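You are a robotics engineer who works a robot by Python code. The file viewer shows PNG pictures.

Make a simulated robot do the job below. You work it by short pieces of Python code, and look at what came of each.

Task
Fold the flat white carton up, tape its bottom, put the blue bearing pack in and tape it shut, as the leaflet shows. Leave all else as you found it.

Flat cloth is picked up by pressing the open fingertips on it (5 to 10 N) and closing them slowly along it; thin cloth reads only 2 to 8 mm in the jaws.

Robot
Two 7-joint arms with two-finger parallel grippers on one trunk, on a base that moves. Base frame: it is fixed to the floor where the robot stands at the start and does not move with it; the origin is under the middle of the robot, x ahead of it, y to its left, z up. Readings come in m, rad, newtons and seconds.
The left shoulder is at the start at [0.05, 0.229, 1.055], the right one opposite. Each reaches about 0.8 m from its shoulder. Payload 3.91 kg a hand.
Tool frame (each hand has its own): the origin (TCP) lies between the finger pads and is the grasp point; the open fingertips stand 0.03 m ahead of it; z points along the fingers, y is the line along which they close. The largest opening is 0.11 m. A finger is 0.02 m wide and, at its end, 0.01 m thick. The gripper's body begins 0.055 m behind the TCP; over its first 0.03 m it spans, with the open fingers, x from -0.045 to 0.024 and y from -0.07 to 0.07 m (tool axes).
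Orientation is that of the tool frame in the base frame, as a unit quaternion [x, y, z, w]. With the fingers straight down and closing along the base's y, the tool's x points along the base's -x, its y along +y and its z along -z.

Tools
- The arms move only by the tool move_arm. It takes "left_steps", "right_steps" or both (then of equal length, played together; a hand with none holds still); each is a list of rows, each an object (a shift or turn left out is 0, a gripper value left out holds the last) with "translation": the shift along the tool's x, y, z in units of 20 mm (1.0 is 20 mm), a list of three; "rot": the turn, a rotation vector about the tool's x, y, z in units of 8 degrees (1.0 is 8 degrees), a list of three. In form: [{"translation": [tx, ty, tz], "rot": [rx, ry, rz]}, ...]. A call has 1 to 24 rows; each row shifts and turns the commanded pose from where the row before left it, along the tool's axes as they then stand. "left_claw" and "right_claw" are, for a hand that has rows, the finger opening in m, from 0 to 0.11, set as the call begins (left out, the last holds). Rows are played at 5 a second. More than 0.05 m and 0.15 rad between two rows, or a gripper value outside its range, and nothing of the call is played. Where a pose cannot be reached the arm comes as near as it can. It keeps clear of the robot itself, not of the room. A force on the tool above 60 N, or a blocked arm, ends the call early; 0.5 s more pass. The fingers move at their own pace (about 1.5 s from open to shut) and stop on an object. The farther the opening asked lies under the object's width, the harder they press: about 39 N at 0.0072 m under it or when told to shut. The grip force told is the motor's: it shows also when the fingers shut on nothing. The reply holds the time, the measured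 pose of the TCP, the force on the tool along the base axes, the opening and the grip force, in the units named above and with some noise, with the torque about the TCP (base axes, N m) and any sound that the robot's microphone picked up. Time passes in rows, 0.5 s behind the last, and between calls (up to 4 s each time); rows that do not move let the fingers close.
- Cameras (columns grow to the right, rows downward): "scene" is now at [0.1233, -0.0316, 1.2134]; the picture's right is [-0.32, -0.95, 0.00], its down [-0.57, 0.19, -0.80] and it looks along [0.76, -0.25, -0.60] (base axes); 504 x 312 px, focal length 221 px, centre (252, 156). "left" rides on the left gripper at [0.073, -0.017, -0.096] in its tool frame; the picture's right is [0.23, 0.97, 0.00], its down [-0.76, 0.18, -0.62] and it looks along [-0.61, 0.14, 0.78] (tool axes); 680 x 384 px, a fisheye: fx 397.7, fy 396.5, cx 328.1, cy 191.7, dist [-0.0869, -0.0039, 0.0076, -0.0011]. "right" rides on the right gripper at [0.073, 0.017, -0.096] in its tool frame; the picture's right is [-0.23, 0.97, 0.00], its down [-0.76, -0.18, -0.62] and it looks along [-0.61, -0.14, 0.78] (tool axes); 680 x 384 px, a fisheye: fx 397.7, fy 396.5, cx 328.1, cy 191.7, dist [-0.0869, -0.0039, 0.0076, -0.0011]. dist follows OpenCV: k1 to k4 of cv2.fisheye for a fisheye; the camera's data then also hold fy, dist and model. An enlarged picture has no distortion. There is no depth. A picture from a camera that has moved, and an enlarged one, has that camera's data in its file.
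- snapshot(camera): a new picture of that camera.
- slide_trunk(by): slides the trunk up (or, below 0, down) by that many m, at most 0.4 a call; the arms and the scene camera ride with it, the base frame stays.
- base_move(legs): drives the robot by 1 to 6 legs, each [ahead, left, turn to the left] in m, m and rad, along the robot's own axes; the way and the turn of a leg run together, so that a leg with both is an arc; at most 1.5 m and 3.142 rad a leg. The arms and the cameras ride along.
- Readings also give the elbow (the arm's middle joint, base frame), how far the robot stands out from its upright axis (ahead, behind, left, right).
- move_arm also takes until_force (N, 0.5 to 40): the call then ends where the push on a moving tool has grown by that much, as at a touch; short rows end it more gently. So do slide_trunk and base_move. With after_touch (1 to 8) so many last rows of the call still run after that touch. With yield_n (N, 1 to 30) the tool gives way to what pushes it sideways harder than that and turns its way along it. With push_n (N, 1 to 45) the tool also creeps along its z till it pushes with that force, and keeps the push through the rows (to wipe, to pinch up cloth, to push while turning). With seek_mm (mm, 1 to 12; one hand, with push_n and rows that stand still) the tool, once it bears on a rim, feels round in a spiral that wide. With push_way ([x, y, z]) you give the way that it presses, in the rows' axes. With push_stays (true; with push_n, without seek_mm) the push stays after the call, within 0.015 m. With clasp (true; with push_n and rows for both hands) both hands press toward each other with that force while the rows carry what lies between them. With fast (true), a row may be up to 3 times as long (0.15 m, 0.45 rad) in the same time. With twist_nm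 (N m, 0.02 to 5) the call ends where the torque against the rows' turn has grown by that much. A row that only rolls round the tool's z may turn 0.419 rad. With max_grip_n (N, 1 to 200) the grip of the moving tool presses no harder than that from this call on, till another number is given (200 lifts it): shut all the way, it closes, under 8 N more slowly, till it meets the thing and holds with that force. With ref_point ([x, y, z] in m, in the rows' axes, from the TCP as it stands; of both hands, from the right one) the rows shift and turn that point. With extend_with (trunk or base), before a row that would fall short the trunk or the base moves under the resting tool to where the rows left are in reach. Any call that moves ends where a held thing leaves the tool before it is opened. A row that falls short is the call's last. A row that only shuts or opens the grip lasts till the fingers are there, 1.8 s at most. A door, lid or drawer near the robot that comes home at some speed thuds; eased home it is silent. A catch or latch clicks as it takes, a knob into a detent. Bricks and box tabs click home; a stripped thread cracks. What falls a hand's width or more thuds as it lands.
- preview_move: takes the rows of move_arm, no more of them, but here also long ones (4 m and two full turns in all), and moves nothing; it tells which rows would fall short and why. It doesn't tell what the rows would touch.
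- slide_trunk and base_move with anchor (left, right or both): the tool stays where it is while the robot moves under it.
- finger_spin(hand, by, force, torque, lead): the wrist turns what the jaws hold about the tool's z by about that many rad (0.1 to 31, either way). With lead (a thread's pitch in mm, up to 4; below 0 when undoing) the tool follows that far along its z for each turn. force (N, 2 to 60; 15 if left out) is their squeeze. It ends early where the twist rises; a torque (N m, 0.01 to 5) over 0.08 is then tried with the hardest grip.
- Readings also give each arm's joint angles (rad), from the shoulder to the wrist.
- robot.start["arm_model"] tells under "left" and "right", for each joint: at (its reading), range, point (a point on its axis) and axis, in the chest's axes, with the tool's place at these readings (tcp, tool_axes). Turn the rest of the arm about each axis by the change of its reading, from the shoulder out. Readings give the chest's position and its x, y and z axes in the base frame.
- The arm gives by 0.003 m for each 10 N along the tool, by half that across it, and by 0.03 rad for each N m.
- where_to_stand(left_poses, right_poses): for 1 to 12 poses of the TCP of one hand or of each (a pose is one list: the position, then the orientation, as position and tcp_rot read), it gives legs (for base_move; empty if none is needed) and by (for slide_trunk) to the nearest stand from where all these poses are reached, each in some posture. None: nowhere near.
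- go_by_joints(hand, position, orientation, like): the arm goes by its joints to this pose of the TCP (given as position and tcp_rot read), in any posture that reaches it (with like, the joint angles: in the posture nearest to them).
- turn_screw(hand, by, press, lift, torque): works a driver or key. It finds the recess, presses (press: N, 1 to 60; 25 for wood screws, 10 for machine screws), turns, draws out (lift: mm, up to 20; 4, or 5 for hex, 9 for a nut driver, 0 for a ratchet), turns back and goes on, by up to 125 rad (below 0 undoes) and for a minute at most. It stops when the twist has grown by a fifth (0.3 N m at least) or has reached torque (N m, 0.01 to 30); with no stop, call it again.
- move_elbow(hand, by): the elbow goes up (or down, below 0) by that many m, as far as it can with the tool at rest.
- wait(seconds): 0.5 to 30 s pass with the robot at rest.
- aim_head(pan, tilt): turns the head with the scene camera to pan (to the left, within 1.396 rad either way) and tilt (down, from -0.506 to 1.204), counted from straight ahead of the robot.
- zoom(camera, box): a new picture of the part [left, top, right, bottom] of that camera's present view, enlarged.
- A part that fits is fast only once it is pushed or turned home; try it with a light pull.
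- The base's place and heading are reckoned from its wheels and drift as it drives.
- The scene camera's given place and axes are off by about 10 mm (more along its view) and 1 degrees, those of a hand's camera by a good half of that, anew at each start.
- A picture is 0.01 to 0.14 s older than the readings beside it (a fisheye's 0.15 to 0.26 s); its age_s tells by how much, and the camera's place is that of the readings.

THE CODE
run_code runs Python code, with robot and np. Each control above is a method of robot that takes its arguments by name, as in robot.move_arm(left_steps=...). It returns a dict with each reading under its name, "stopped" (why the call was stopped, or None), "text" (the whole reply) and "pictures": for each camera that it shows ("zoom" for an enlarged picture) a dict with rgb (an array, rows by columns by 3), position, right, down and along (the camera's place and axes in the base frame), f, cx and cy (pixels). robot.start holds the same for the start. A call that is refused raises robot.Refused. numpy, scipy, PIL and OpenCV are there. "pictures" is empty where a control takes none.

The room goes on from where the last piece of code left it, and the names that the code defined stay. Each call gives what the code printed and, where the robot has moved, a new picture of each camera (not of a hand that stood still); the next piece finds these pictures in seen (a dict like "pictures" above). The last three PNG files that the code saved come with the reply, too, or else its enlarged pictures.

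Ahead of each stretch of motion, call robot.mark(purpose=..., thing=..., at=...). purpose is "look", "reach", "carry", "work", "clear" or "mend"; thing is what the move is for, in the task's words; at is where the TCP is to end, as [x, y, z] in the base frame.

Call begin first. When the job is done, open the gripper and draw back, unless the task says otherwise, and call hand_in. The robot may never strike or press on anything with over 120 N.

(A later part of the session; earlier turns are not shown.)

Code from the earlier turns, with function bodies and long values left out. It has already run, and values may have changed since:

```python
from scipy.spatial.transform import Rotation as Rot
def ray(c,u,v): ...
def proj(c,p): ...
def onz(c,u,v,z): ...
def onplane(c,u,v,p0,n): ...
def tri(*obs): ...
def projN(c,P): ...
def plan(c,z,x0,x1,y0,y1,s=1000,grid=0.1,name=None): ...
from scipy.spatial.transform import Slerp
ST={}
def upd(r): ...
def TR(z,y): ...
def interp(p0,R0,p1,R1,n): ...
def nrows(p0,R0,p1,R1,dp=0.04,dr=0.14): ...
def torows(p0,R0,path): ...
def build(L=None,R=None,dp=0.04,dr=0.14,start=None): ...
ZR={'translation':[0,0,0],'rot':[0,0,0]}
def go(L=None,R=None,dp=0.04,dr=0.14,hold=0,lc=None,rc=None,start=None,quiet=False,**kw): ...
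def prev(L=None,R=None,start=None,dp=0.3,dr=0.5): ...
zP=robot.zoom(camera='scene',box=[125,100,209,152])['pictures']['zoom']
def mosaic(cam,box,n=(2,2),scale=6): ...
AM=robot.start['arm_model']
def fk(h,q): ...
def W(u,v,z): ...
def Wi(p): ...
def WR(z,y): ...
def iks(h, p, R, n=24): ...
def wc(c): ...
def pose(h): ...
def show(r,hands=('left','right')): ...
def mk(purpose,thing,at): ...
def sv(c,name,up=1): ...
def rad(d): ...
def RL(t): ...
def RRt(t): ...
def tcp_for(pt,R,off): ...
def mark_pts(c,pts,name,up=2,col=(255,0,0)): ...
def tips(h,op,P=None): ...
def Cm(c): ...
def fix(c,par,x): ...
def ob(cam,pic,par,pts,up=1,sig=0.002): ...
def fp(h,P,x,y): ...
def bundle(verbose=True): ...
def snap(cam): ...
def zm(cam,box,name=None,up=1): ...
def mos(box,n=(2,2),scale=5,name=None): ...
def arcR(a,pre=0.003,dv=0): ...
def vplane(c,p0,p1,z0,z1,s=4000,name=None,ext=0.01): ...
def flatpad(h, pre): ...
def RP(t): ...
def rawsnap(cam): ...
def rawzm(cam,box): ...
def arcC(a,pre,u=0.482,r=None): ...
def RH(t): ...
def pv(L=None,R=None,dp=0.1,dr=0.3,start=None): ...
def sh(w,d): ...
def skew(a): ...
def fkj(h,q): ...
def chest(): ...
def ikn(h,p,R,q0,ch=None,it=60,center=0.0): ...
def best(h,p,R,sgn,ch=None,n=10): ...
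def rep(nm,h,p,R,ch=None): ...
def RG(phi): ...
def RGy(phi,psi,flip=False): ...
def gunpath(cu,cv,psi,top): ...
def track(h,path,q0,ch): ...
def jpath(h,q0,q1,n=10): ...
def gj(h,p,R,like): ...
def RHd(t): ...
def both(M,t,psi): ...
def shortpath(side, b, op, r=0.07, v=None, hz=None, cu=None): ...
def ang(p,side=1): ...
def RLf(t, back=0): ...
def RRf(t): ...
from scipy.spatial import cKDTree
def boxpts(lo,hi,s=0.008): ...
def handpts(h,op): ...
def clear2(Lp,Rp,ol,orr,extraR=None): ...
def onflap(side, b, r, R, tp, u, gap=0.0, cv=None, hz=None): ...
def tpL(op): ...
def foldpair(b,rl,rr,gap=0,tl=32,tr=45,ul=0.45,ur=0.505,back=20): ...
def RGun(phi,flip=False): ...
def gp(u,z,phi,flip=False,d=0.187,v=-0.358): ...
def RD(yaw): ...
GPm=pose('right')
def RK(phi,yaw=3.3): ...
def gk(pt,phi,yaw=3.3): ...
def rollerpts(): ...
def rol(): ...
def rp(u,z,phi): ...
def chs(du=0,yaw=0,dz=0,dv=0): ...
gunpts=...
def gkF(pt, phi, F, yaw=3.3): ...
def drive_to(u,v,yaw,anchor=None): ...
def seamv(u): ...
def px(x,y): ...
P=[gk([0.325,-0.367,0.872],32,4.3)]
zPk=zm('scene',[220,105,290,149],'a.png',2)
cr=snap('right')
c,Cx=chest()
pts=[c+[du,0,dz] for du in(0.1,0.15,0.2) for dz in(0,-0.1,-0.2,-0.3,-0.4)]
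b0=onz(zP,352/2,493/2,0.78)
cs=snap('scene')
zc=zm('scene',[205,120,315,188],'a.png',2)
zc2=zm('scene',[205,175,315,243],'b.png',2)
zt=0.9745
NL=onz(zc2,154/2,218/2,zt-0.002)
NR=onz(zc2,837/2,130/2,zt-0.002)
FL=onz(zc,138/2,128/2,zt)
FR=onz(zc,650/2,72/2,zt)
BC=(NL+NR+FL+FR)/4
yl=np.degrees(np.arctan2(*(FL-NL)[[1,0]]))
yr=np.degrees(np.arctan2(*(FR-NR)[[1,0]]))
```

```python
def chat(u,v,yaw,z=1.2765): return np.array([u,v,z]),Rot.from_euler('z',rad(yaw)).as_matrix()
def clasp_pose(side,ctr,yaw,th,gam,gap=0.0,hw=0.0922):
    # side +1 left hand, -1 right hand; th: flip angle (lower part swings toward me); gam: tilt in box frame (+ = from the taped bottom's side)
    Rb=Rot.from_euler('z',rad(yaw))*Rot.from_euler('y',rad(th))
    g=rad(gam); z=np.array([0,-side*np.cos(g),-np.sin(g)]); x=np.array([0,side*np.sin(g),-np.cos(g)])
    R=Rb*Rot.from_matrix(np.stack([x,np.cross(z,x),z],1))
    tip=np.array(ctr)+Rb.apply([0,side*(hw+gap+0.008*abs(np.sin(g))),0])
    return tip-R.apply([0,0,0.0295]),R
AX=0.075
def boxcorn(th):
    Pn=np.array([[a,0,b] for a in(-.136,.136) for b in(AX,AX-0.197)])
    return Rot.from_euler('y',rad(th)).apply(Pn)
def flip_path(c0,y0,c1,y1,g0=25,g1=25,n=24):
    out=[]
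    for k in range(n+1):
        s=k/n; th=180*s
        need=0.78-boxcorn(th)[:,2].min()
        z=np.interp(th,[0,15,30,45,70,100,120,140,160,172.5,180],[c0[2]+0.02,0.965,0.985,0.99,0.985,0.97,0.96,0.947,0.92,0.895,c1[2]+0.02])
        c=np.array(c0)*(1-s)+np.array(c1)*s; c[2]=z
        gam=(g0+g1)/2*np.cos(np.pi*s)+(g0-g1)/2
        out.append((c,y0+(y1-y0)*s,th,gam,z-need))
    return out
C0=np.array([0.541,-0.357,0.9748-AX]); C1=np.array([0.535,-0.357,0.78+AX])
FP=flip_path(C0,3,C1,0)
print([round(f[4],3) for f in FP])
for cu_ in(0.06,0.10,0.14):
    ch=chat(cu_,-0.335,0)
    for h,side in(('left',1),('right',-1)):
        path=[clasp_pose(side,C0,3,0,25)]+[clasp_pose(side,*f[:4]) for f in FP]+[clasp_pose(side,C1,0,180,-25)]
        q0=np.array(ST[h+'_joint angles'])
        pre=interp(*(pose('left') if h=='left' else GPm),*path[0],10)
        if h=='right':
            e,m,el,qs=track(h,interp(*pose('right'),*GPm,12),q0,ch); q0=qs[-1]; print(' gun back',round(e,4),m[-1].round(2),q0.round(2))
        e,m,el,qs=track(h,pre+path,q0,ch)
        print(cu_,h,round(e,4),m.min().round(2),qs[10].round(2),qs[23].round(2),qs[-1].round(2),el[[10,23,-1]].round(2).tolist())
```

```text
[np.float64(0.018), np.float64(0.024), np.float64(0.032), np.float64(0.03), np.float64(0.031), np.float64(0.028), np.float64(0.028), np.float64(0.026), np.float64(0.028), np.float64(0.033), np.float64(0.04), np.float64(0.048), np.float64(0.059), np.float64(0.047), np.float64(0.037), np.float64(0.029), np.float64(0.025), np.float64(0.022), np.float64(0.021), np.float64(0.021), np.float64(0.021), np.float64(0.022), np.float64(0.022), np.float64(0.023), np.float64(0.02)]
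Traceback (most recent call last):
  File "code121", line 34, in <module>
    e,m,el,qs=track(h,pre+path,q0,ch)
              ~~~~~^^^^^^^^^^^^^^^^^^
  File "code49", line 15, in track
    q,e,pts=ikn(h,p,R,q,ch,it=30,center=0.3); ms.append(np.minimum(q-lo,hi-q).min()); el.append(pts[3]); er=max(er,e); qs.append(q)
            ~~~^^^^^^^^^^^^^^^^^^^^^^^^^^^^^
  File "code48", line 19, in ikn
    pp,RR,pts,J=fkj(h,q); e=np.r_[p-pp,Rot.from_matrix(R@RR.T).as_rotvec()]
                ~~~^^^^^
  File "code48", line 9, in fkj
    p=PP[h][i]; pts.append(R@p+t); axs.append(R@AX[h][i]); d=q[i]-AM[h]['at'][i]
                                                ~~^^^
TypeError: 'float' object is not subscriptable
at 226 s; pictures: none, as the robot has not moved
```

```python
AXH=0.075
AX={h:[np.array(a)/np.linalg.norm(a) for a in AM[h]['axis']] for h in AM}
def boxcorn(th):
    Pn=np.array([[a,0,b] for a in(-.136,.136) for b in(AXH,AXH-0.197)])
    return Rot.from_euler('y',rad(th)).apply(Pn)
c,Cx=chest()
for h in('left','right'):
    p,R,pts,J=fkj(h,np.array(ST[h+'_joint angles'])); print(Cx@p+c,pose(h)[0])
for cu_ in(0.06,0.10,0.14):
    ch=chat(cu_,-0.335,0)
    for h,side in(('left',1),('right',-1)):
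        path=[clasp_pose(side,C0,3,0,25)]+[clasp_pose(side,*f[:4]) for f in FP]+[clasp_pose(side,C1,0,180,-25)]
        q0=np.array(ST[h+'_joint angles'])
        pre=interp(*(pose('left') if h=='left' else GPm),*path[0],10)
        if h=='right':
            e,m,el,qs=track(h,interp(*pose('right'),*GPm,12),q0,ch); q0=qs[-1]; print(' gun back',round(e,4),m[-1].round(2),q0.round(2))
        e,m,el,qs=track(h,pre+path,q0,ch)
        print(cu_,h,round(e,4),m.min().round(2),qs[10].round(2),qs[23].round(2),qs[-1].round(2),el[[10,23,-1]].round(2).tolist())
```

```text
[ 0.5643 -0.2716  1.0007] [ 0.5637 -0.2715  1.0001]
[ 0.2483 -0.3771  1.0475] [ 0.2486 -0.3774  1.0471]
0.06 left 0.0 0.5 [ 0.42  0.47 -0.53  1.33  1.72 -1.2  -1.46] [ 0.36  0.32 -0.26  1.24  1.96 -1.41 -0.04] [ 0.44  0.38 -0.51  1.11  1.7  -1.27  1.5 ] [[0.24, 0.02, 1.03], [0.23, -0.01, 1.01], [0.25, -0.0, 1.02]]
 gun back 0.0 0.68 [ 0.82  0.45 -0.76  0.74  0.83 -1.33 -0.05]
0.06 right 0.0 0.36 [ 0.53  0.5  -0.55  1.13  1.82 -1.37 -1.62] [ 0.44  0.4  -0.29  1.1   2.05 -1.53 -0.1 ] [ 0.44  0.45 -0.48  1.08  1.76 -1.33  1.44] [[0.26, -0.7, 1.05], [0.25, -0.68, 1.02], [0.25, -0.69, 1.03]]
0.1 left 0.0 0.55 [ 0.3   0.54 -0.53  1.5   1.72 -1.13 -1.41] [ 0.22  0.35 -0.24  1.42  1.96 -1.38 -0.01] [ 0.3   0.44 -0.48  1.31  1.69 -1.23  1.56] [[0.25, 0.05, 1.02], [0.23, -0.0, 1.0], [0.25, 0.02, 1.01]]
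 gun back 0.0001 0.63 [ 0.67  0.57 -0.74  1.04  0.84 -1.38  0.07]
0.1 right 0.0 0.42 [ 0.39  0.57 -0.51  1.34  1.82 -1.32 -1.56] [ 0.28  0.44 -0.25  1.31  2.05 -1.49 -0.06] [ 0.3   0.51 -0.45  1.28  1.75 -1.29  1.5 ] [[0.27, -0.72, 1.04], [0.25, -0.69, 1.01], [0.25, -0.71, 1.02]]
0.14 left 0.0 0.55 [ 0.2   0.63 -0.55  1.66  1.74 -1.05 -1.38] [ 0.09  0.38 -0.21  1.58  1.96 -1.35  0.01] [ 0.17  0.48 -0.46  1.47  1.67 -1.19  1.6 ] [[0.26, 0.07, 1.03], [0.23, 0.01, 0.99], [0.26, 0.03, 1.01]]
 gun back 0.0001 0.59 [ 0.52  0.66 -0.68  1.26  0.82 -1.42  0.14]
0.14 right 0.0 0.47 [ 0.25  0.63 -0.47  1.51  1.81 -1.28 -1.52] [ 0.14  0.47 -0.2   1.48  2.06 -1.46 -0.04] [ 0.16  0.55 -0.41  1.44  1.74 -1.25  1.53] [[0.27, -0.74, 1.03], [0.25, -0.7, 1.0], [0.25, -0.72, 1.01]]
at 226 s; pictures: none, as the robot has not moved
```

```python
def dbox(Pts,ctr,yaw,half):
    Q=Rot.from_euler('z',-rad(yaw)).apply(Pts-np.array(ctr)); return np.linalg.norm(np.maximum(np.abs(Q)-np.array(half),0),axis=1).min()
def chk(h,way,op,extra=None,boxes=(),n=8,start=None):
    cur=start or pose(h); H=handpts(h,op)
    if extra is not None: H=np.vstack([H,extra])
    for w in way:
        o=[]
        for p,R in interp(*cur,*w,n):
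            Q=p+R.apply(H); ont=Q[Q[:,0]>0.37]
            o.append([dbox(Q,*b) for b in boxes]+[ont[:,2].min()-0.78 if len(ont) else 1,Q[:,0].min()])
        print(h,np.array(o).min(0).round(3)); cur=w
BOX=([0.541,-0.357,0.8775],3,[0.135,0.093,0.0975])
DU=0.165
p0,R0=pose('right')
Rm=Slerp([0,1],Rot.concatenate([R0,GPm[1]]))(0.35)
WR=[(np.array([0.285,-0.55,1.03]),Rm),(GPm[0]+[-DU,0,0.09],GPm[1])]
chk('right',WR,0.022,gunpts,[BOX])
pl0,Rl0=pose('left'); pcl,Rcl=clasp_pose(1,C0,3,0,25,0.04)
Rlm=Slerp([0,1],Rot.concatenate([Rl0,Rcl]))(0.4)
WL=[(pl0+[-0.01,0.02,0.02],Rl0),(pl0+[-0.03,0.055,0.01],Rlm)]
chk('left',WL[1:],0.0,None,[BOX],start=WL[0])
print(pv(L=WL,R=WR))
```

```text
right [0.014 0.123 0.154]
right [0.083 0.089 0.165]
left [0.015 0.201 0.408]
every row is in reach [n=9]
at 226 s; pictures: scene
```

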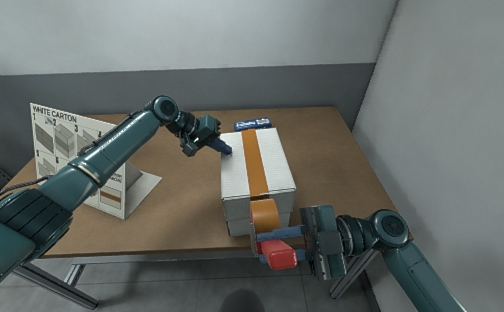

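```python
WR=[(np.array([0.27,-0.55,1.03]),Rm),(GPm[0]+[-DU,0,0.09],GPm[1])]
WL=[(pl0+[-0.01,0.02,0.03],Rl0),(pl0+[-0.03,0.06,0.015],Rlm)]
mk('carry','tape dispenser back to its place',WR[-1][0])
r=go(L=WL,R=WR,start={'right':P[-1]},dp=0.035,dr=0.12)
zc2=zm('scene',[205,175,315,243],'a.png',2)
```

```text
t 231.1 stopped: None
left [ 0.5318 -0.2139  1.0051] z [ 0.168 -0.763 -0.624] y [ 0.627  0.571 -0.53 ] F [-1.  -0.7  0.8] T [-0.01  0.    0.  ] open 0.0006 grip 0.1
    q [ 0.84  0.53 -0.77  1.26  1.62 -1.16 -0.3 ] elbow [0.22 0.04 1.1 ]
right [ 0.4528 -0.6718  0.908 ] z [ 0.044  0.006 -0.999] y [-0.141  0.99  -0.001] F [ 0.8 -0.6 -3.5] T [ 0.11 -0.27  0.02] open 0.0219 grip 39.0
    q [ 0.54  0.65 -0.45  1.44  0.77 -1.67  0.13] elbow [ 0.15 -0.74  1.07]
  >> left joints allow a turn about the tool's z of: [2.618, -3.316]
  >> right joints allow a turn about the tool's z of: [3.84, -3.316]
at 231 s; pictures: scene, right, left, a.png
```

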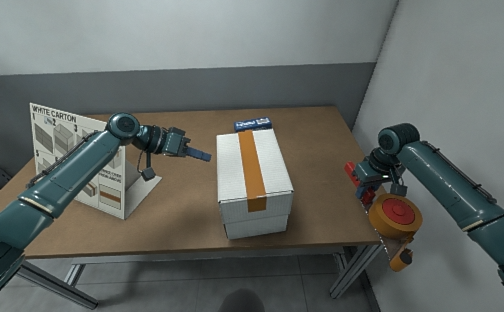

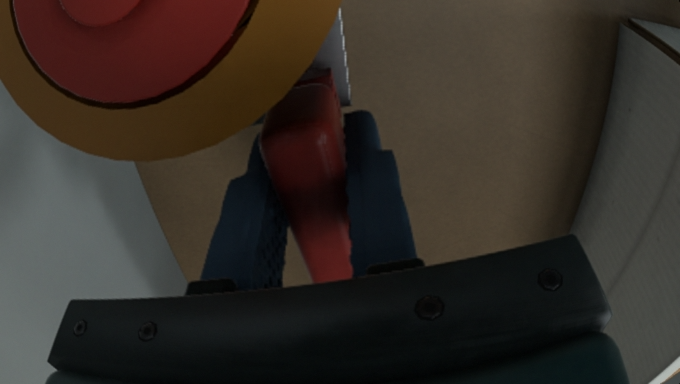

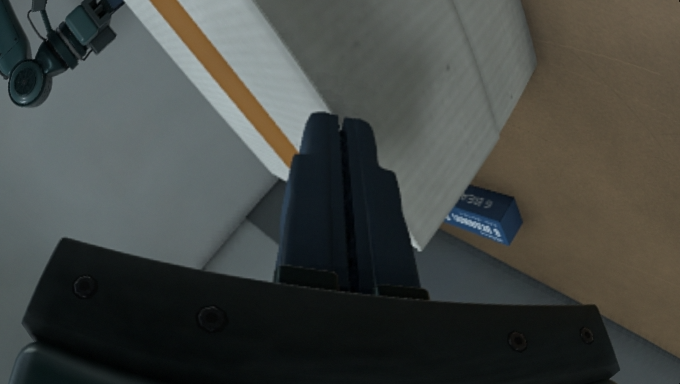

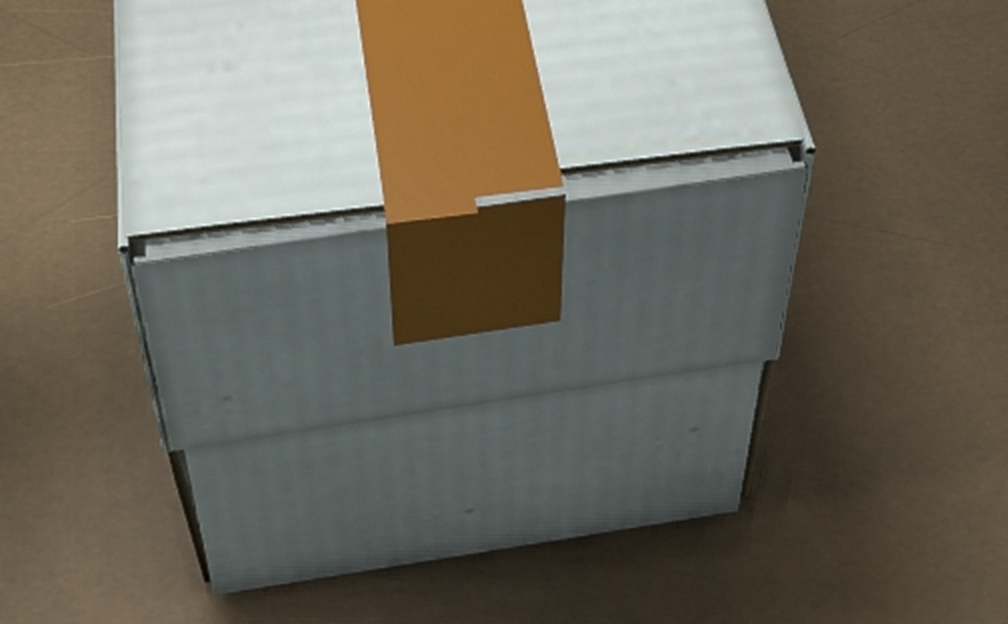

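```python
nw=np.array([np.cos(rad(4.6)),np.sin(rad(4.6)),0]); pw=np.array([0.4085,-0.363,0.97])
print([onplane(zc2,x/2,y/2,pw,nw) for x,y in[(388,222),(395,345),(565,195),(560,320),(470,405),(470,553)]])
mk('carry','tape dispenser back to its place',GPm[0]+[0,0,0.09])
r=drive_to(-0.0455+DU,-0.329,0,anchor='left'); show(r)
```

```text
[array([ 0.4061, -0.333 ,  0.9635]), array([ 0.4061, -0.3335,  0.9042]), array([ 0.4099, -0.3807,  0.9653]), array([ 0.41  , -0.3814,  0.9055]), array([ 0.4079, -0.3553,  0.8663]), array([ 0.4079, -0.3555,  0.7741])]
chest [ 0.1182 -0.328   1.2767] 0.0
t 234.9 stopped: None
left [ 0.5306 -0.2134  1.0057] z [ 0.168 -0.763 -0.624] y [ 0.627  0.571 -0.53 ] F [-0.2  0.5 -0.2] T [0.04 0.01 0.01] open 0.0006 grip 0.1
    q [ 0.48  0.9  -0.75  2.    1.51 -0.94  0.04] elbow [0.28 0.14 1.1 ]
right [ 0.6145 -0.6703  0.9078] z [ 0.022 -0.002 -1.   ] y [-0.143  0.99  -0.005] F [ 0.  -0.5 -3.9] T [ 0.1  -0.31  0.  ] open 0.0219 grip 39.0
    q [ 0.56  0.64 -0.47  1.41  0.77 -1.69  0.12] elbow [ 0.32 -0.73  1.07]
at 235 s; pictures: scene, right
```

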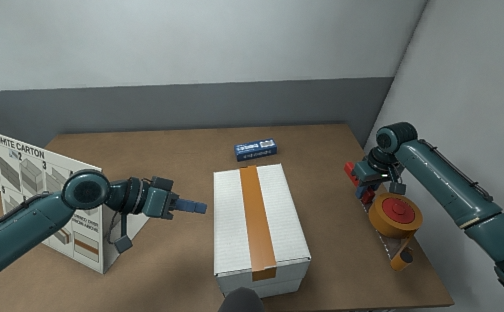

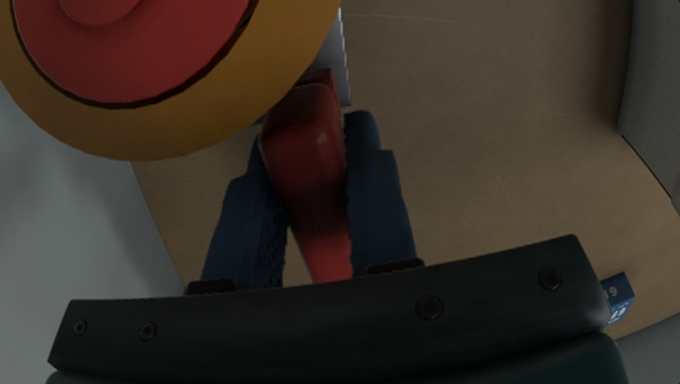

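```python
mk('carry','tape dispenser down on its place',GPm[0])
r=go(R=[(GPm[0]+[0,0,0.012],GPm[1])],dp=0.025,quiet=True)
r=go(R=[(GPm[0]+[0,0,-0.004],GPm[1])],dp=0.004,until_force=4)
```

```text
t 238.3 stopped: stopped in row 5 (right hand): the force on the tool changed by as much as was asked; the commanded pose now lies on the row's line, as far along as the tool got
right [ 0.6156 -0.6721  0.8156] z [ 0.002 -0.002 -1.   ] y [-0.145  0.989 -0.002] F [-0.7 -0.6 -2. ] T [ 0.03 -0.28  0.  ] open 0.0219 grip 38.7
    q [ 0.53  0.55 -0.52  1.14  0.7  -1.46  0.03] elbow [ 0.32 -0.71  1.06]
  >> right joints allow a turn about the tool's z of: [3.84, -3.142]
  >> stopped in row 5 (right hand): the force on the tool changed by as much as was asked; the commanded pose now lies on the row's line, as far along as the tool got
at 238 s; pictures: scene, right
```

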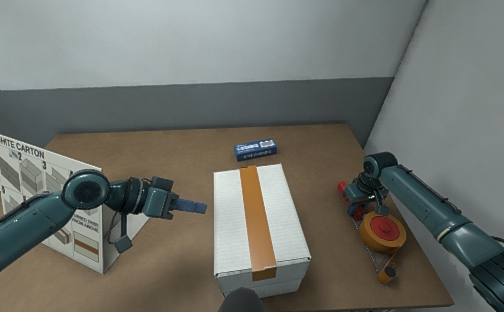

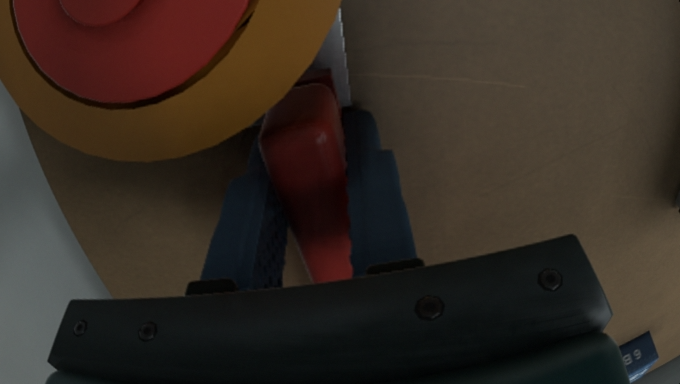

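```python
p,R=pose('right')
mk('clear','tape dispenser',p+[0,0,0.075])
r=upd(robot.move_arm(right_steps=[ZR]*3+torows(p,R,interp(p,R,p+[0,0.0,0.075],R,3)),right_claw=0.05)); show(r,('right',))
zc=zm('scene',[170,150,360,312],'a.png',2)
zg=zm('scene',[300,150,460,300],'b.png',2)
```

```text
t 241.1 stopped: None
right [ 0.615  -0.671   0.8899] z [ 0.002 -0.002 -1.   ] y [-0.145  0.989 -0.002] F [-0.2  0.3 -0.5] T [-0.03  0.01  0.01] open 0.0497 grip 0.0
    q [ 0.56  0.62 -0.48  1.35  0.75 -1.66  0.1 ] elbow [ 0.32 -0.73  1.07]
  >> right joints allow a turn about the tool's z of: [3.84, -3.316]
at 241 s; pictures: scene, right, a.png, b.png
```

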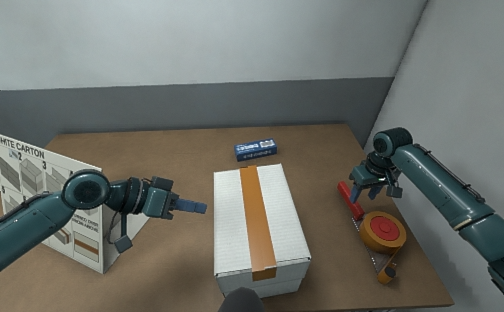

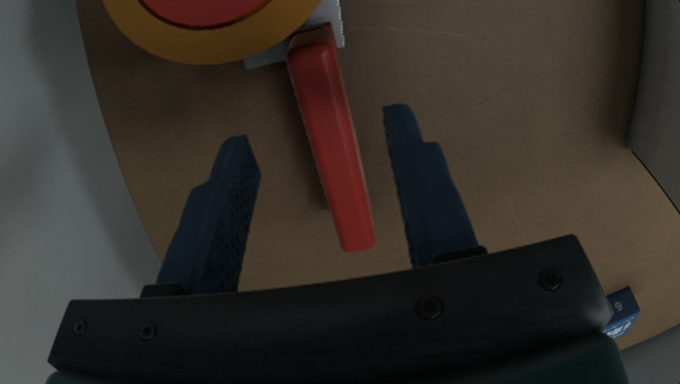

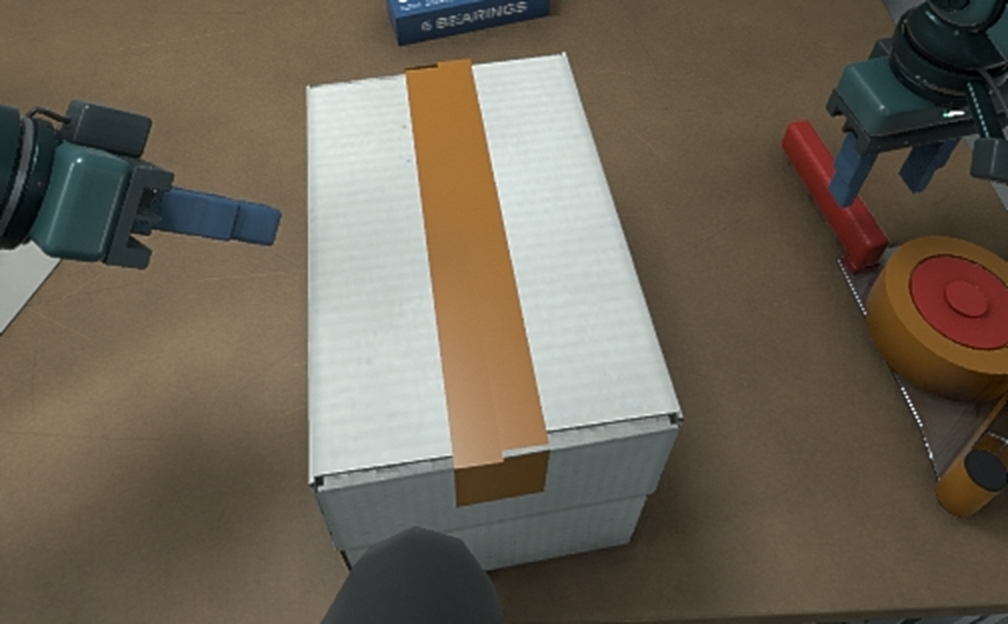

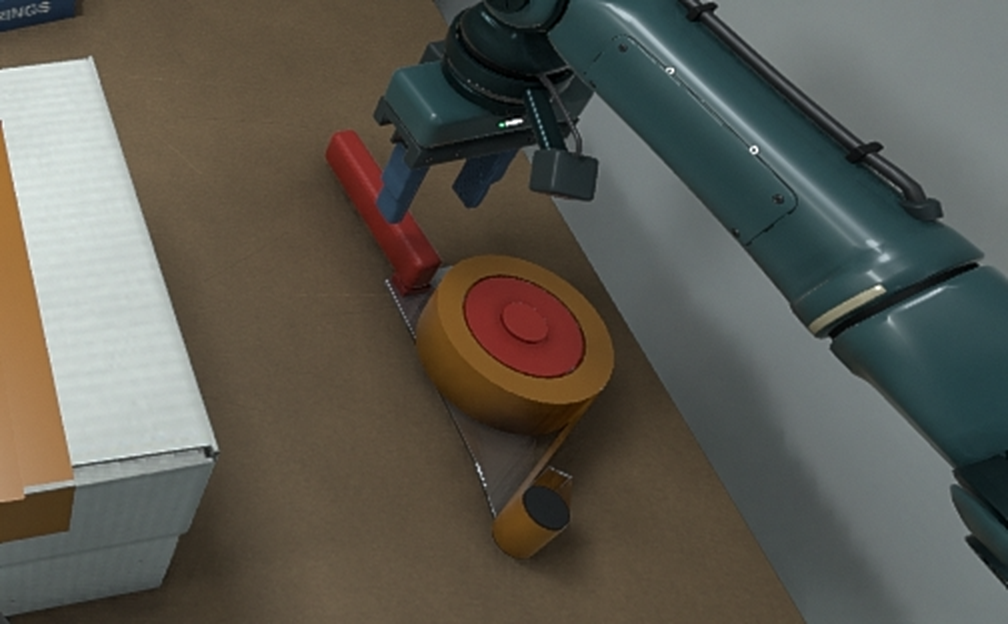

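```python
NL=onz(zc,309/2,484/2,0.972); NR=onz(zc,683/2,417/2,0.972); FL=onz(zc,307/2,87/2,0.973); FR=onz(zc,566/2,53/2,0.973)
print(NL,NR,FL,FR)
BC=(NL+NR+FL+FR)/4
yl=np.degrees(np.arctan2(*(FL-NL)[[1,0]])); yr=np.degrees(np.arctan2(*(FR-NR)[[1,0]]))
print(BC,yl,yr,np.linalg.norm(NL-NR),np.linalg.norm(NL-FL))
C0=np.array([BC[0],BC[1],0.9748-AXH]); Y0=(yl+yr)/2
BOX=([BC[0],BC[1],0.8775],Y0,[0.135,0.092,0.0975])
GUN=([0.565,-0.70,0.81],8.5,[0.16,0.07,0.033])
LEAF=np.array([np.array([0.49,0.06,0.78])*(1-s)+np.array([0.628,0.0,1.045])*s for s in np.linspace(0,1,20)])
def mid(a,b,s,dp=(0,0,0)): return (a[0]*(1-s)+b[0]*s+np.array(dp),Slerp([0,1],Rot.concatenate([a[1],b[1]]))(s))
preL=clasp_pose(1,C0,Y0,0,25,0.015); preR=clasp_pose(-1,C0,Y0,0,25,0.015)
WL=[mid(pose('left'),preL,0.6,(0,0.012,0)),preL]; WR=[mid(pose('right'),preR,0.5,(0,0,0.025)),preR]
chk('left',WL,0.08,None,[BOX]); chk('right',WR,0.08,None,[BOX,GUN])
print(pv(L=WL,R=WR))
```

```text
[ 0.3976 -0.2622  0.972 ] [ 0.4154 -0.4479  0.972 ] [ 0.6546 -0.2468  0.973 ] [ 0.6734 -0.4314  0.973 ]
[ 0.5353 -0.3471  0.9725] 3.444860532975477 3.6532566411876024 0.1864830369925571 0.2574768016995383
left [0.007 0.127 0.408]
left [0.014 0.078 0.44 ]
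right [0.088 0.019 0.082 0.459]
right [0.014 0.025 0.078 0.461]
every row is in reach [n=8]
at 241 s; pictures: scene
```

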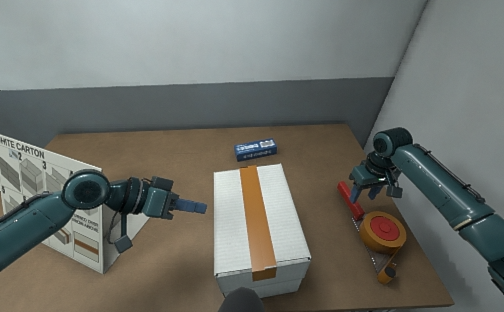

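```python
WL=[mid(pose('left'),preL,0.55,(0,0.022,0)),preL]
chk('left',WL,0.08,None,[BOX])
for w in WL: print('leaf',cKDTree(w[0]+w[1].apply(handpts('left',0.08))).query(LEAF)[0].min())
mk('reach','white carton, to turn it upright',preR[0])
r=go(L=WL,R=WR,lc=0.08,rc=0.08,dp=0.03,dr=0.12)
```

```text
left [0.013 0.133 0.408]
left [0.014 0.078 0.438]
leaf 0.06715491044594371
leaf 0.035314571825645104
t 244.8 stopped: None
left [ 0.5258 -0.2085  0.9115] z [ 0.057 -0.904 -0.424] y [0.998 0.062 0.002] F [-0.8 -0.5 -0.5] T [0.01 0.02 0.01] open 0.0804 grip 0.0
    q [ 0.27  0.71 -0.64  1.61  1.86 -1.   -1.44] elbow [0.25 0.09 1.05]
right [ 0.5454 -0.4843  0.9148] z [-0.051  0.906 -0.42 ] y [-0.998 -0.058 -0.005] F [0.4 0.5 0.4] T [-0.01 -0.02  0.  ] open 0.0797 grip 0.1
    q [ 0.25  0.49 -0.28  1.42  1.67 -1.46 -1.54] elbow [ 0.26 -0.7   1.02]
  >> left joints allow a turn about the tool's z of: [1.571, -4.887]
  >> right joints allow a turn about the tool's z of: [4.538, -1.396]
at 245 s; pictures: scene, right, left
```

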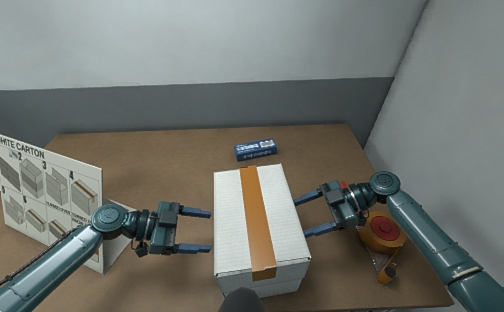

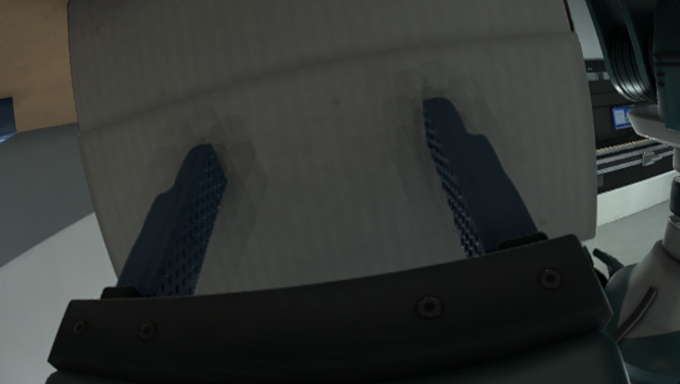

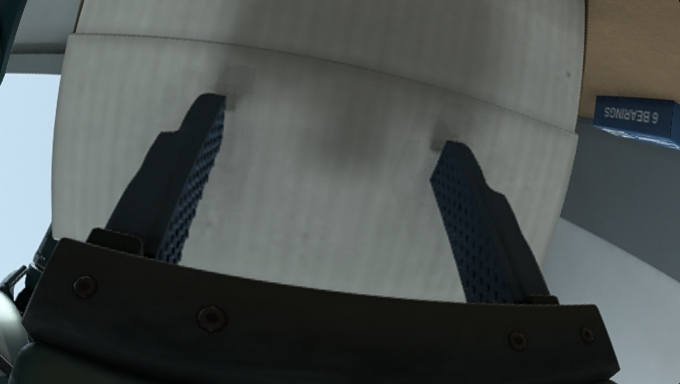

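```python
cl=snap('left'); cr=snap('right')
e2=np.array([-np.sin(rad(Y0)),np.cos(rad(Y0)),0]); e1=np.array([np.cos(rad(Y0)),np.sin(rad(Y0)),0])
for c_,side,pp in((cl,1,[(70,33),(577,132)]),(cr,-1,[(80,133),(578,32)])):
    for off in(0.085,0.092,0.099):
        Q=[onplane(c_,*q,C0+side*off*e2,e2) for q in pp]
        print(side,off,[((q-C0)@e1).round(4) for q in Q],[q[2].round(4) for q in Q],np.linalg.norm(Q[0]-Q[1]).round(4))
```

```text
1 0.085 [np.float64(-0.1353), np.float64(0.1294)] [np.float64(0.8681), np.float64(0.8676)] 0.2647
1 0.092 [np.float64(-0.1305), np.float64(0.1229)] [np.float64(0.8689), np.float64(0.8684)] 0.2534
1 0.099 [np.float64(-0.1257), np.float64(0.1164)] [np.float64(0.8696), np.float64(0.8691)] 0.2421
-1 0.085 [np.float64(0.138), np.float64(-0.1327)] [np.float64(0.8707), np.float64(0.8681)] 0.2708
-1 0.092 [np.float64(0.1316), np.float64(-0.1281)] [np.float64(0.8714), np.float64(0.8689)] 0.2597
-1 0.099 [np.float64(0.1252), np.float64(-0.1235)] [np.float64(0.8721), np.float64(0.8697)] 0.2487
at 245 s; pictures: none, as the robot has not moved
```

```python
C0b=C0-0.002*e2
tL=clasp_pose(1,C0b,Y0,0,25,0.0,hw=0.0905); tR=clasp_pose(-1,C0b,Y0,0,25,0.0,hw=0.0905)
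mk('reach','white carton, clasp it',tR[0])
r=go(L=[tL],R=[tR],dp=0.008,quiet=True)
show(r)
r=upd(robot.move_arm(left_steps=[ZR]*6,right_steps=[ZR]*6,push_n=10,clasp=True)); show(r)
```

```text
t 245.7 stopped: None
left [ 0.5281 -0.2253  0.9138] z [ 0.057 -0.904 -0.424] y [0.998 0.062 0.002] F [-1.6 10.2 -1. ] T [ 0.04 -0.01 -0.13] open 0.0804 grip 0.1
    q [ 0.29  0.68 -0.66  1.61  1.83 -0.99 -1.4 ] elbow [0.25 0.09 1.04]
right [ 0.5431 -0.4741  0.9102] z [-0.061  0.904 -0.423] y [-0.998 -0.064  0.005] F [ 1.4 -9.   0.6] T [-0.04  0.06 -0.05] open 0.0796 grip 0.0
    q [ 0.26  0.48 -0.3   1.43  1.65 -1.45 -1.52] elbow [ 0.26 -0.7   1.01]
  >> left joints allow a turn about the tool's z of: [1.571, -4.887]
  >> right joints allow a turn about the tool's z of: [4.538, -1.396]
t 247.0 stopped: None
left [ 0.5283 -0.2252  0.9137] z [ 0.054 -0.904 -0.425] y [0.998 0.059 0.   ] F [-1.1  9.9 -1.6] T [ 0.06  0.   -0.15] open 0.0804 grip 0.0
    q [ 0.29  0.68 -0.66  1.61  1.83 -0.99 -1.4 ] elbow [0.25 0.09 1.04]
right [ 0.5434 -0.4738  0.9102] z [-0.062  0.904 -0.424] y [-0.998 -0.065  0.006] F [  0.2 -10.1   1.5] T [-0.03  0.02  0.  ] open 0.0796 grip 0.1
    q [ 0.26  0.48 -0.3   1.43  1.65 -1.45 -1.52] elbow [ 0.26 -0.69  1.01]
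  >> left joints allow a turn about the tool's z of: [1.571, -4.887]
  >> right joints allow a turn about the tool's z of: [4.538, -1.396]
at 247 s; pictures: scene, right, left
```

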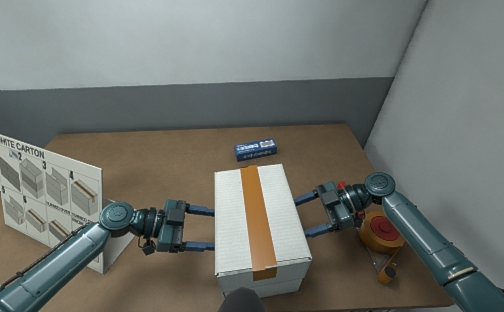

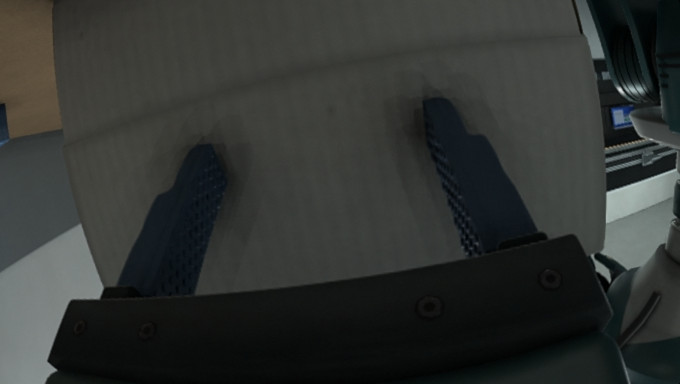

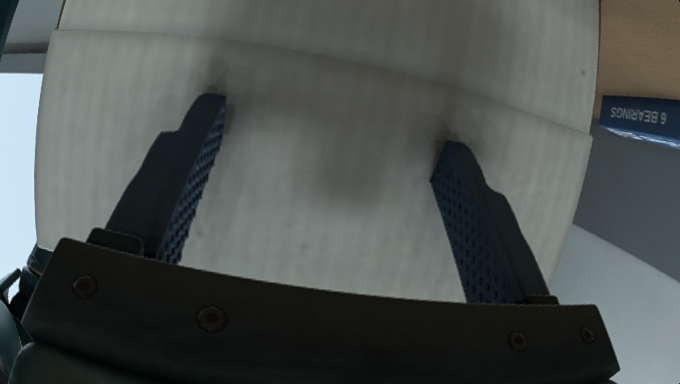

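```python
C1=np.array([0.535,-0.355,0.78+AXH])
def flip_path2(c0,y0,c1,y1,n=23):
    out=[]
    for k in range(n+1):
        s=k/n; th=180*s
        need=0.78-boxcorn(th)[:,2].min()
        z=np.interp(th,[0,15,30,45,70,100,120,140,160,172.5,180],[c0[2]+0.022,0.965,0.985,0.99,0.985,0.97,0.96,0.947,0.92,0.897,c1[2]+0.022])
        c=np.array(c0)*(1-s)+np.array(c1)*s+np.array([-0.04,-0.012,0])*np.sin(np.pi*s)**0.7*(0<k<n); c[2]=z
        out.append((np.nan_to_num(c),y0+(y1-y0)*s,th,25-50*s,z-need))
    return out
FP=flip_path2(C0b,Y0,C1,0)
PL=[clasp_pose(1,*f[:4],hw=0.0905) for f in FP]; PR=[clasp_pose(-1,*f[:4],hw=0.0905) for f in FP]
HL=handpts('left',0.08); HR=handpts('right',0.08)
print('table',min(f[4] for f in FP))
print('leaf',[round(cKDTree(p+R.apply(HL)).query(LEAF)[0].min(),3) for p,R in PL])
print('gun',[round(dbox(p+R.apply(HR),*GUN),3) for p,R in PR+[clasp_pose(-1,C1,0,180,-25)]])
rowsL=torows(*tL,PL); rowsR=torows(*tR,PR)
print(len(rowsL),max(np.linalg.norm(x['rot'])*rad(8) for x in rowsL+rowsR),max(np.linalg.norm(x['translation'])*.02 for x in rowsL+rowsR))
print(robot.preview_move(left_steps=rowsL,right_steps=rowsR)['text'][:300])
```

```text
table 0.01980000000000004
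leaf [np.float64(0.048), np.float64(0.048), np.float64(0.046), np.float64(0.042), np.float64(0.039), np.float64(0.035), np.float64(0.034), np.float64(0.034), np.float64(0.036), np.float64(0.039), np.float64(0.044), np.float64(0.049), np.float64(0.054), np.float64(0.06), np.float64(0.067), np.float64(0.072), np.float64(0.077), np.float64(0.079), np.float64(0.079), np.float64(0.075), np.float64(0.067), np.float64(0.056), np.float64(0.041), np.float64(0.024)]
gun [np.float64(0.051), np.float64(0.065), np.float64(0.08), np.float64(0.087), np.float64(0.093), np.float64(0.095), np.float64(0.097), np.float64(0.092), np.float64(0.083), np.float64(0.077), np.float64(0.072), np.float64(0.07), np.float64(0.062), np.float64(0.056), np.float64(0.052), np.float64(0.051), np.float64(0.053), np.float64(0.056), np.float64(0.06), np.float64(0.055), np.float64(0.052), np.float64(0.049), np.float64(0.045), np.float64(0.032), np.float64(0.012)]
24 0.14249988601108293 0.023341615350752777
every row is in reach
at 247 s; pictures: scene
```

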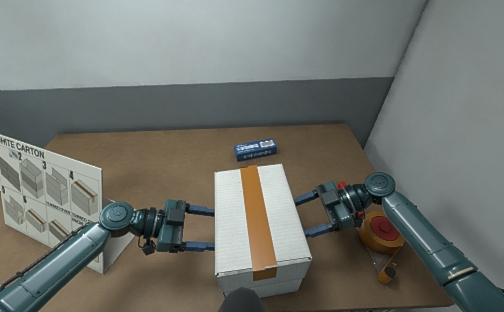

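```python
C1=np.array([0.527,-0.358,0.78+AXH])
FP=[(f[0],f[1],f[2],25-58*f[2]/180) for f in flip_path2(C0b,Y0,C1,0)]
PL=[clasp_pose(1,*f,hw=0.0905) for f in FP]; PR=[clasp_pose(-1,*f,hw=0.0905) for f in FP]
eL=clasp_pose(1,C1,0,180,-33,hw=0.0905); eR=clasp_pose(-1,C1,0,180,-33,hw=0.0905)
lf=min(cKDTree(p+R.apply(HL)).query(LEAF)[0].min() for p,R in PL+[eL]); gn=min(dbox(p+R.apply(HR),*GUN) for p,R in PR+[eR])
rowsL=torows(*tL,PL); rowsR=torows(*tR,PR)
t=robot.preview_move(left_steps=rowsL,right_steps=rowsR)['text'][:300]
print(lf,gn,t,max(np.linalg.norm(x['rot'])*rad(8) for x in rowsL+rowsR))
assert lf>0.025 and gn>0.02 and t.startswith('every')
mk('carry','white carton, turn it upright',PR[-1][0])
r=upd(robot.move_arm(left_steps=rowsL,right_steps=rowsR,push_n=12,clasp=True)); show(r)
zc=zm('scene',[170,150,360,312],'a.png',2)
```

```text
0.03834063393177884 0.03182971842946139 every row is in reach 0.1443457326990875
t 252.4 stopped: None
left [ 0.5273 -0.2352  0.8944] z [-0.005 -0.837 -0.547] y [-1.     0.006 -0.   ] F [-2.4 10.  -0.2] T [ 0.06  0.09 -0.08] open 0.0803 grip 0.7
    q [ 0.78  0.82 -1.39  1.59  2.13 -0.69  1.66] elbow [0.33 0.11 1.12]
right [ 0.5259 -0.4832  0.8919] z [ 0.002  0.832 -0.555] y [ 1.    -0.004 -0.003] F [  1.2 -10.1   0.3] T [-0.1  -0.13 -0.15] open 0.08 grip 0.5
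    q [ 0.31  0.75 -0.65  1.56  1.78 -1.1   1.7 ] elbow [ 0.26 -0.76  1.06]
  >> left joints allow a turn about the tool's z of: [4.712, -1.745]
  >> right joints allow a turn about the tool's z of: [1.396, -4.712]
at 252 s; pictures: scene, right, left, a.png
```

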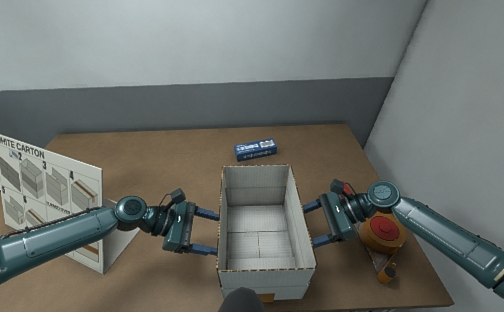

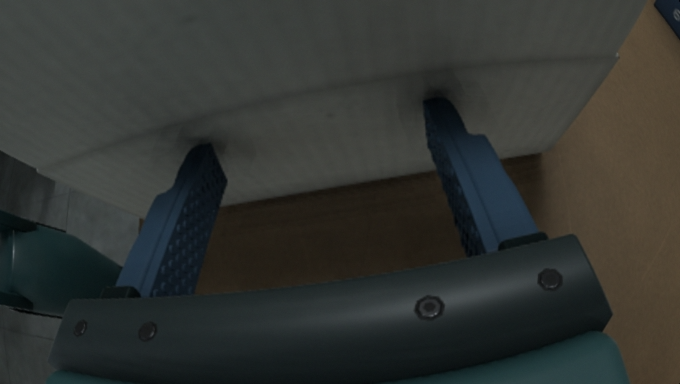

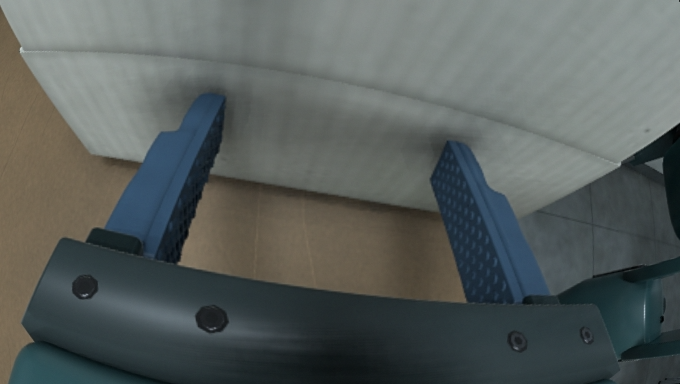

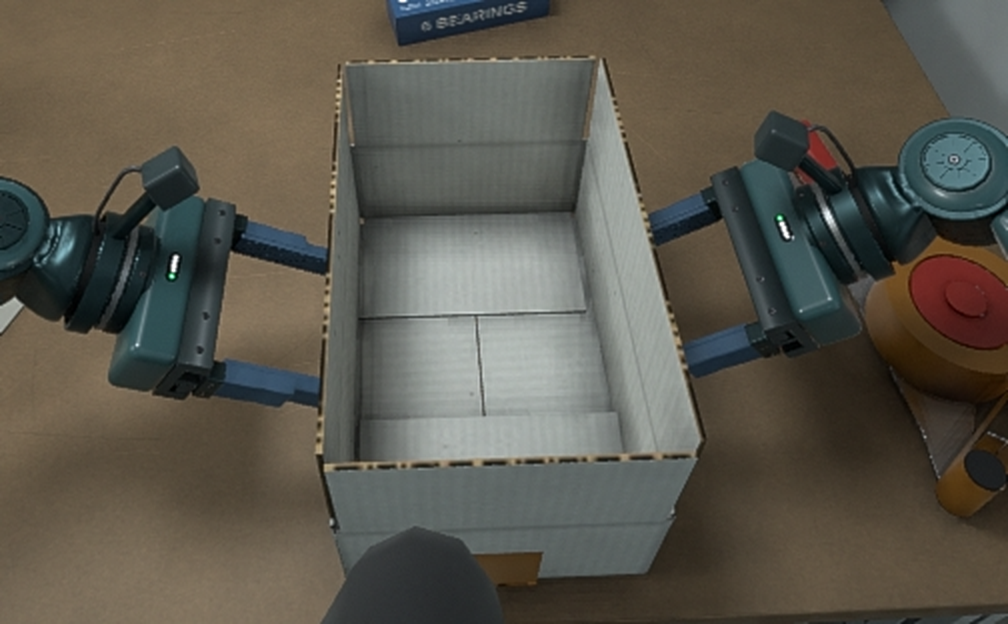

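```python
cl=snap('left'); cr=snap('right')
for c_,side,pp in((cl,1,[(21,50),(620,165),(90,153),(520,218)]),(cr,-1,[(37,168),(618,55),(541,152)])):
    print([onplane(c_,*q,[0.527,-0.359+side*0.092,0.9],[0,1,0]).round(4).tolist() for q in pp])
mk('carry','white carton, set it down upright',eR[0])
r=go(L=[(eL[0]-[0,0,0.002],eL[1])],R=[(eR[0]-[0,0,0.002],eR[1])],start={'left':PL[-1],'right':PR[-1]},dp=0.005,push_n=10,clasp=True)
```

```text
[[0.6534, -0.267, 0.9062], [0.4019, -0.267, 0.9051], [0.6597, -0.267, 0.7995], [0.3945, -0.267, 0.81]]
[[0.3942, -0.451, 0.9023], [0.6528, -0.451, 0.8981], [0.6455, -0.451, 0.7967]]
t 253.8 stopped: None
left [ 0.5259 -0.2336  0.8719] z [-0.001 -0.838 -0.546] y [-1.     0.004 -0.004] F [-2.6 11.6  3.2] T [-0.04 -0.06 -0.1 ] open 0.0803 grip 0.0
    q [ 0.74  0.79 -1.37  1.52  2.15 -0.7   1.59] elbow [0.33 0.11 1.11]
right [ 0.5267 -0.4821  0.871 ] z [ 0.005  0.838 -0.546] y [ 1.    -0.004  0.003] F [  0.7 -10.3   5.4] T [ 0.1  -0.02 -0.1 ] open 0.0799 grip 0.1
    q [ 0.3   0.71 -0.66  1.49  1.78 -1.09  1.63] elbow [ 0.26 -0.75  1.05]
  >> left joints allow a turn about the tool's z of: [4.712, -1.745]
  >> right joints allow a turn about the tool's z of: [1.396, -4.538]
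at 254 s; pictures: scene, right, left
```

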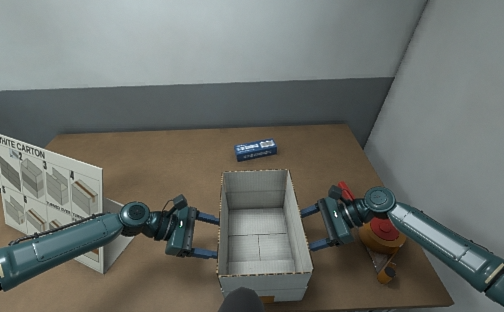

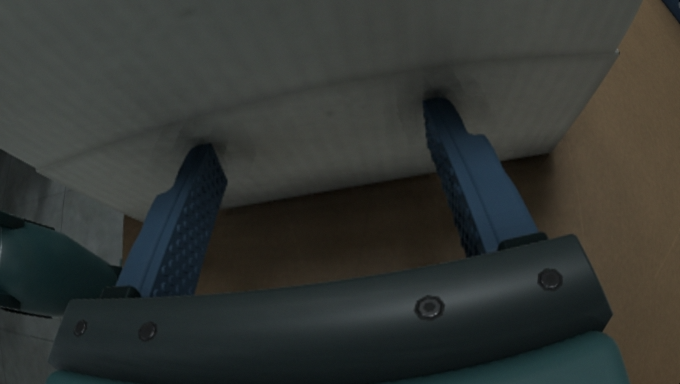

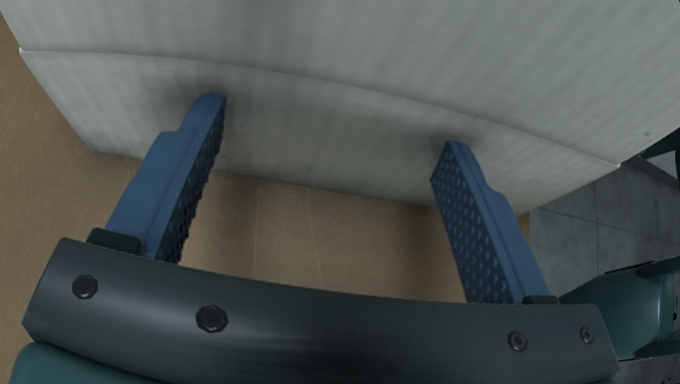

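```python
cl=snap('left'); cr=snap('right')
c,Cx=chest()
def ring(z,rr): return [np.array([c[0]+rr*np.cos(a),c[1]+rr*np.sin(a),z]) for a in np.linspace(-np.pi,np.pi,40)]
mark_pts(cr,ring(0.76,0.1)+ring(0.5,0.1)+ring(0.3,0.1),'a.png',1.5)
mark_pts(cl,ring(0.76,0.1)+ring(0.5,0.1)+ring(0.3,0.1),'b.png',1.5)
for n in ['sL','sR','gR','fL','fR','cE','sLc','c1','c2','c3','c4','m2c','mC','pl','zl','zr']:
    d=globals()[n]
    if isinstance(d,dict): print(n,np.round(d['position'],2),np.round(d['along'],2),d['rgb'].shape)
```

```text
sL [0.12 0.05 1.23] [ 0.75  0.46 -0.48] (312, 504, 3)
sR [ 0.11 -0.06  1.22] [ 0.68 -0.47 -0.57] (312, 504, 3)
gR [ 0.21 -0.77  1.17] [ 0.61 -0.14 -0.78] (680, 680, 3)
fL [ 0.16 -0.34  1.31] [ 0.69 -0.07 -0.72] (312, 504, 3)
fR [ 0.16 -0.34  1.31] [ 0.69 -0.07 -0.72] (312, 504, 3)
cE [ 0.16 -0.33  1.3 ] [ 0.69 -0.07 -0.72] (312, 504, 3)
sLc [0.13 0.05 1.21] [ 0.81  0.33 -0.48] (312, 504, 3)
c1 [ 0.16 -0.33  1.3 ] [ 0.69 -0.07 -0.72] (312, 504, 3)
c2 [ 0.58 -0.2   0.9 ] [-0.15  0.62 -0.77] (680, 680, 3)
c3 [ 0.16 -0.33  1.3 ] [ 0.69 -0.07 -0.72] (312, 504, 3)
c4 [ 0.16 -0.33  1.3 ] [ 0.69 -0.07 -0.72] (312, 504, 3)
m2c [ 0.16 -0.33  1.3 ] [ 0.69 -0.07 -0.72] (930, 1380, 3)
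mC [ 0.11 -0.06  1.22] [ 0.68 -0.47 -0.57] (840, 1320, 3)
pl [ 0.32 -0.38  0.89] [ 0.2   0.6  -0.77] (384, 680, 3)
zl [ 0.34 -0.37  1.06] [ 0.85  0.04 -0.52] (680, 680, 3)
zr [ 0.5  -0.67  1.01] [ 0.62 -0.05 -0.79] (680, 680, 3)
at 254 s; pictures: a.png, b.png
```

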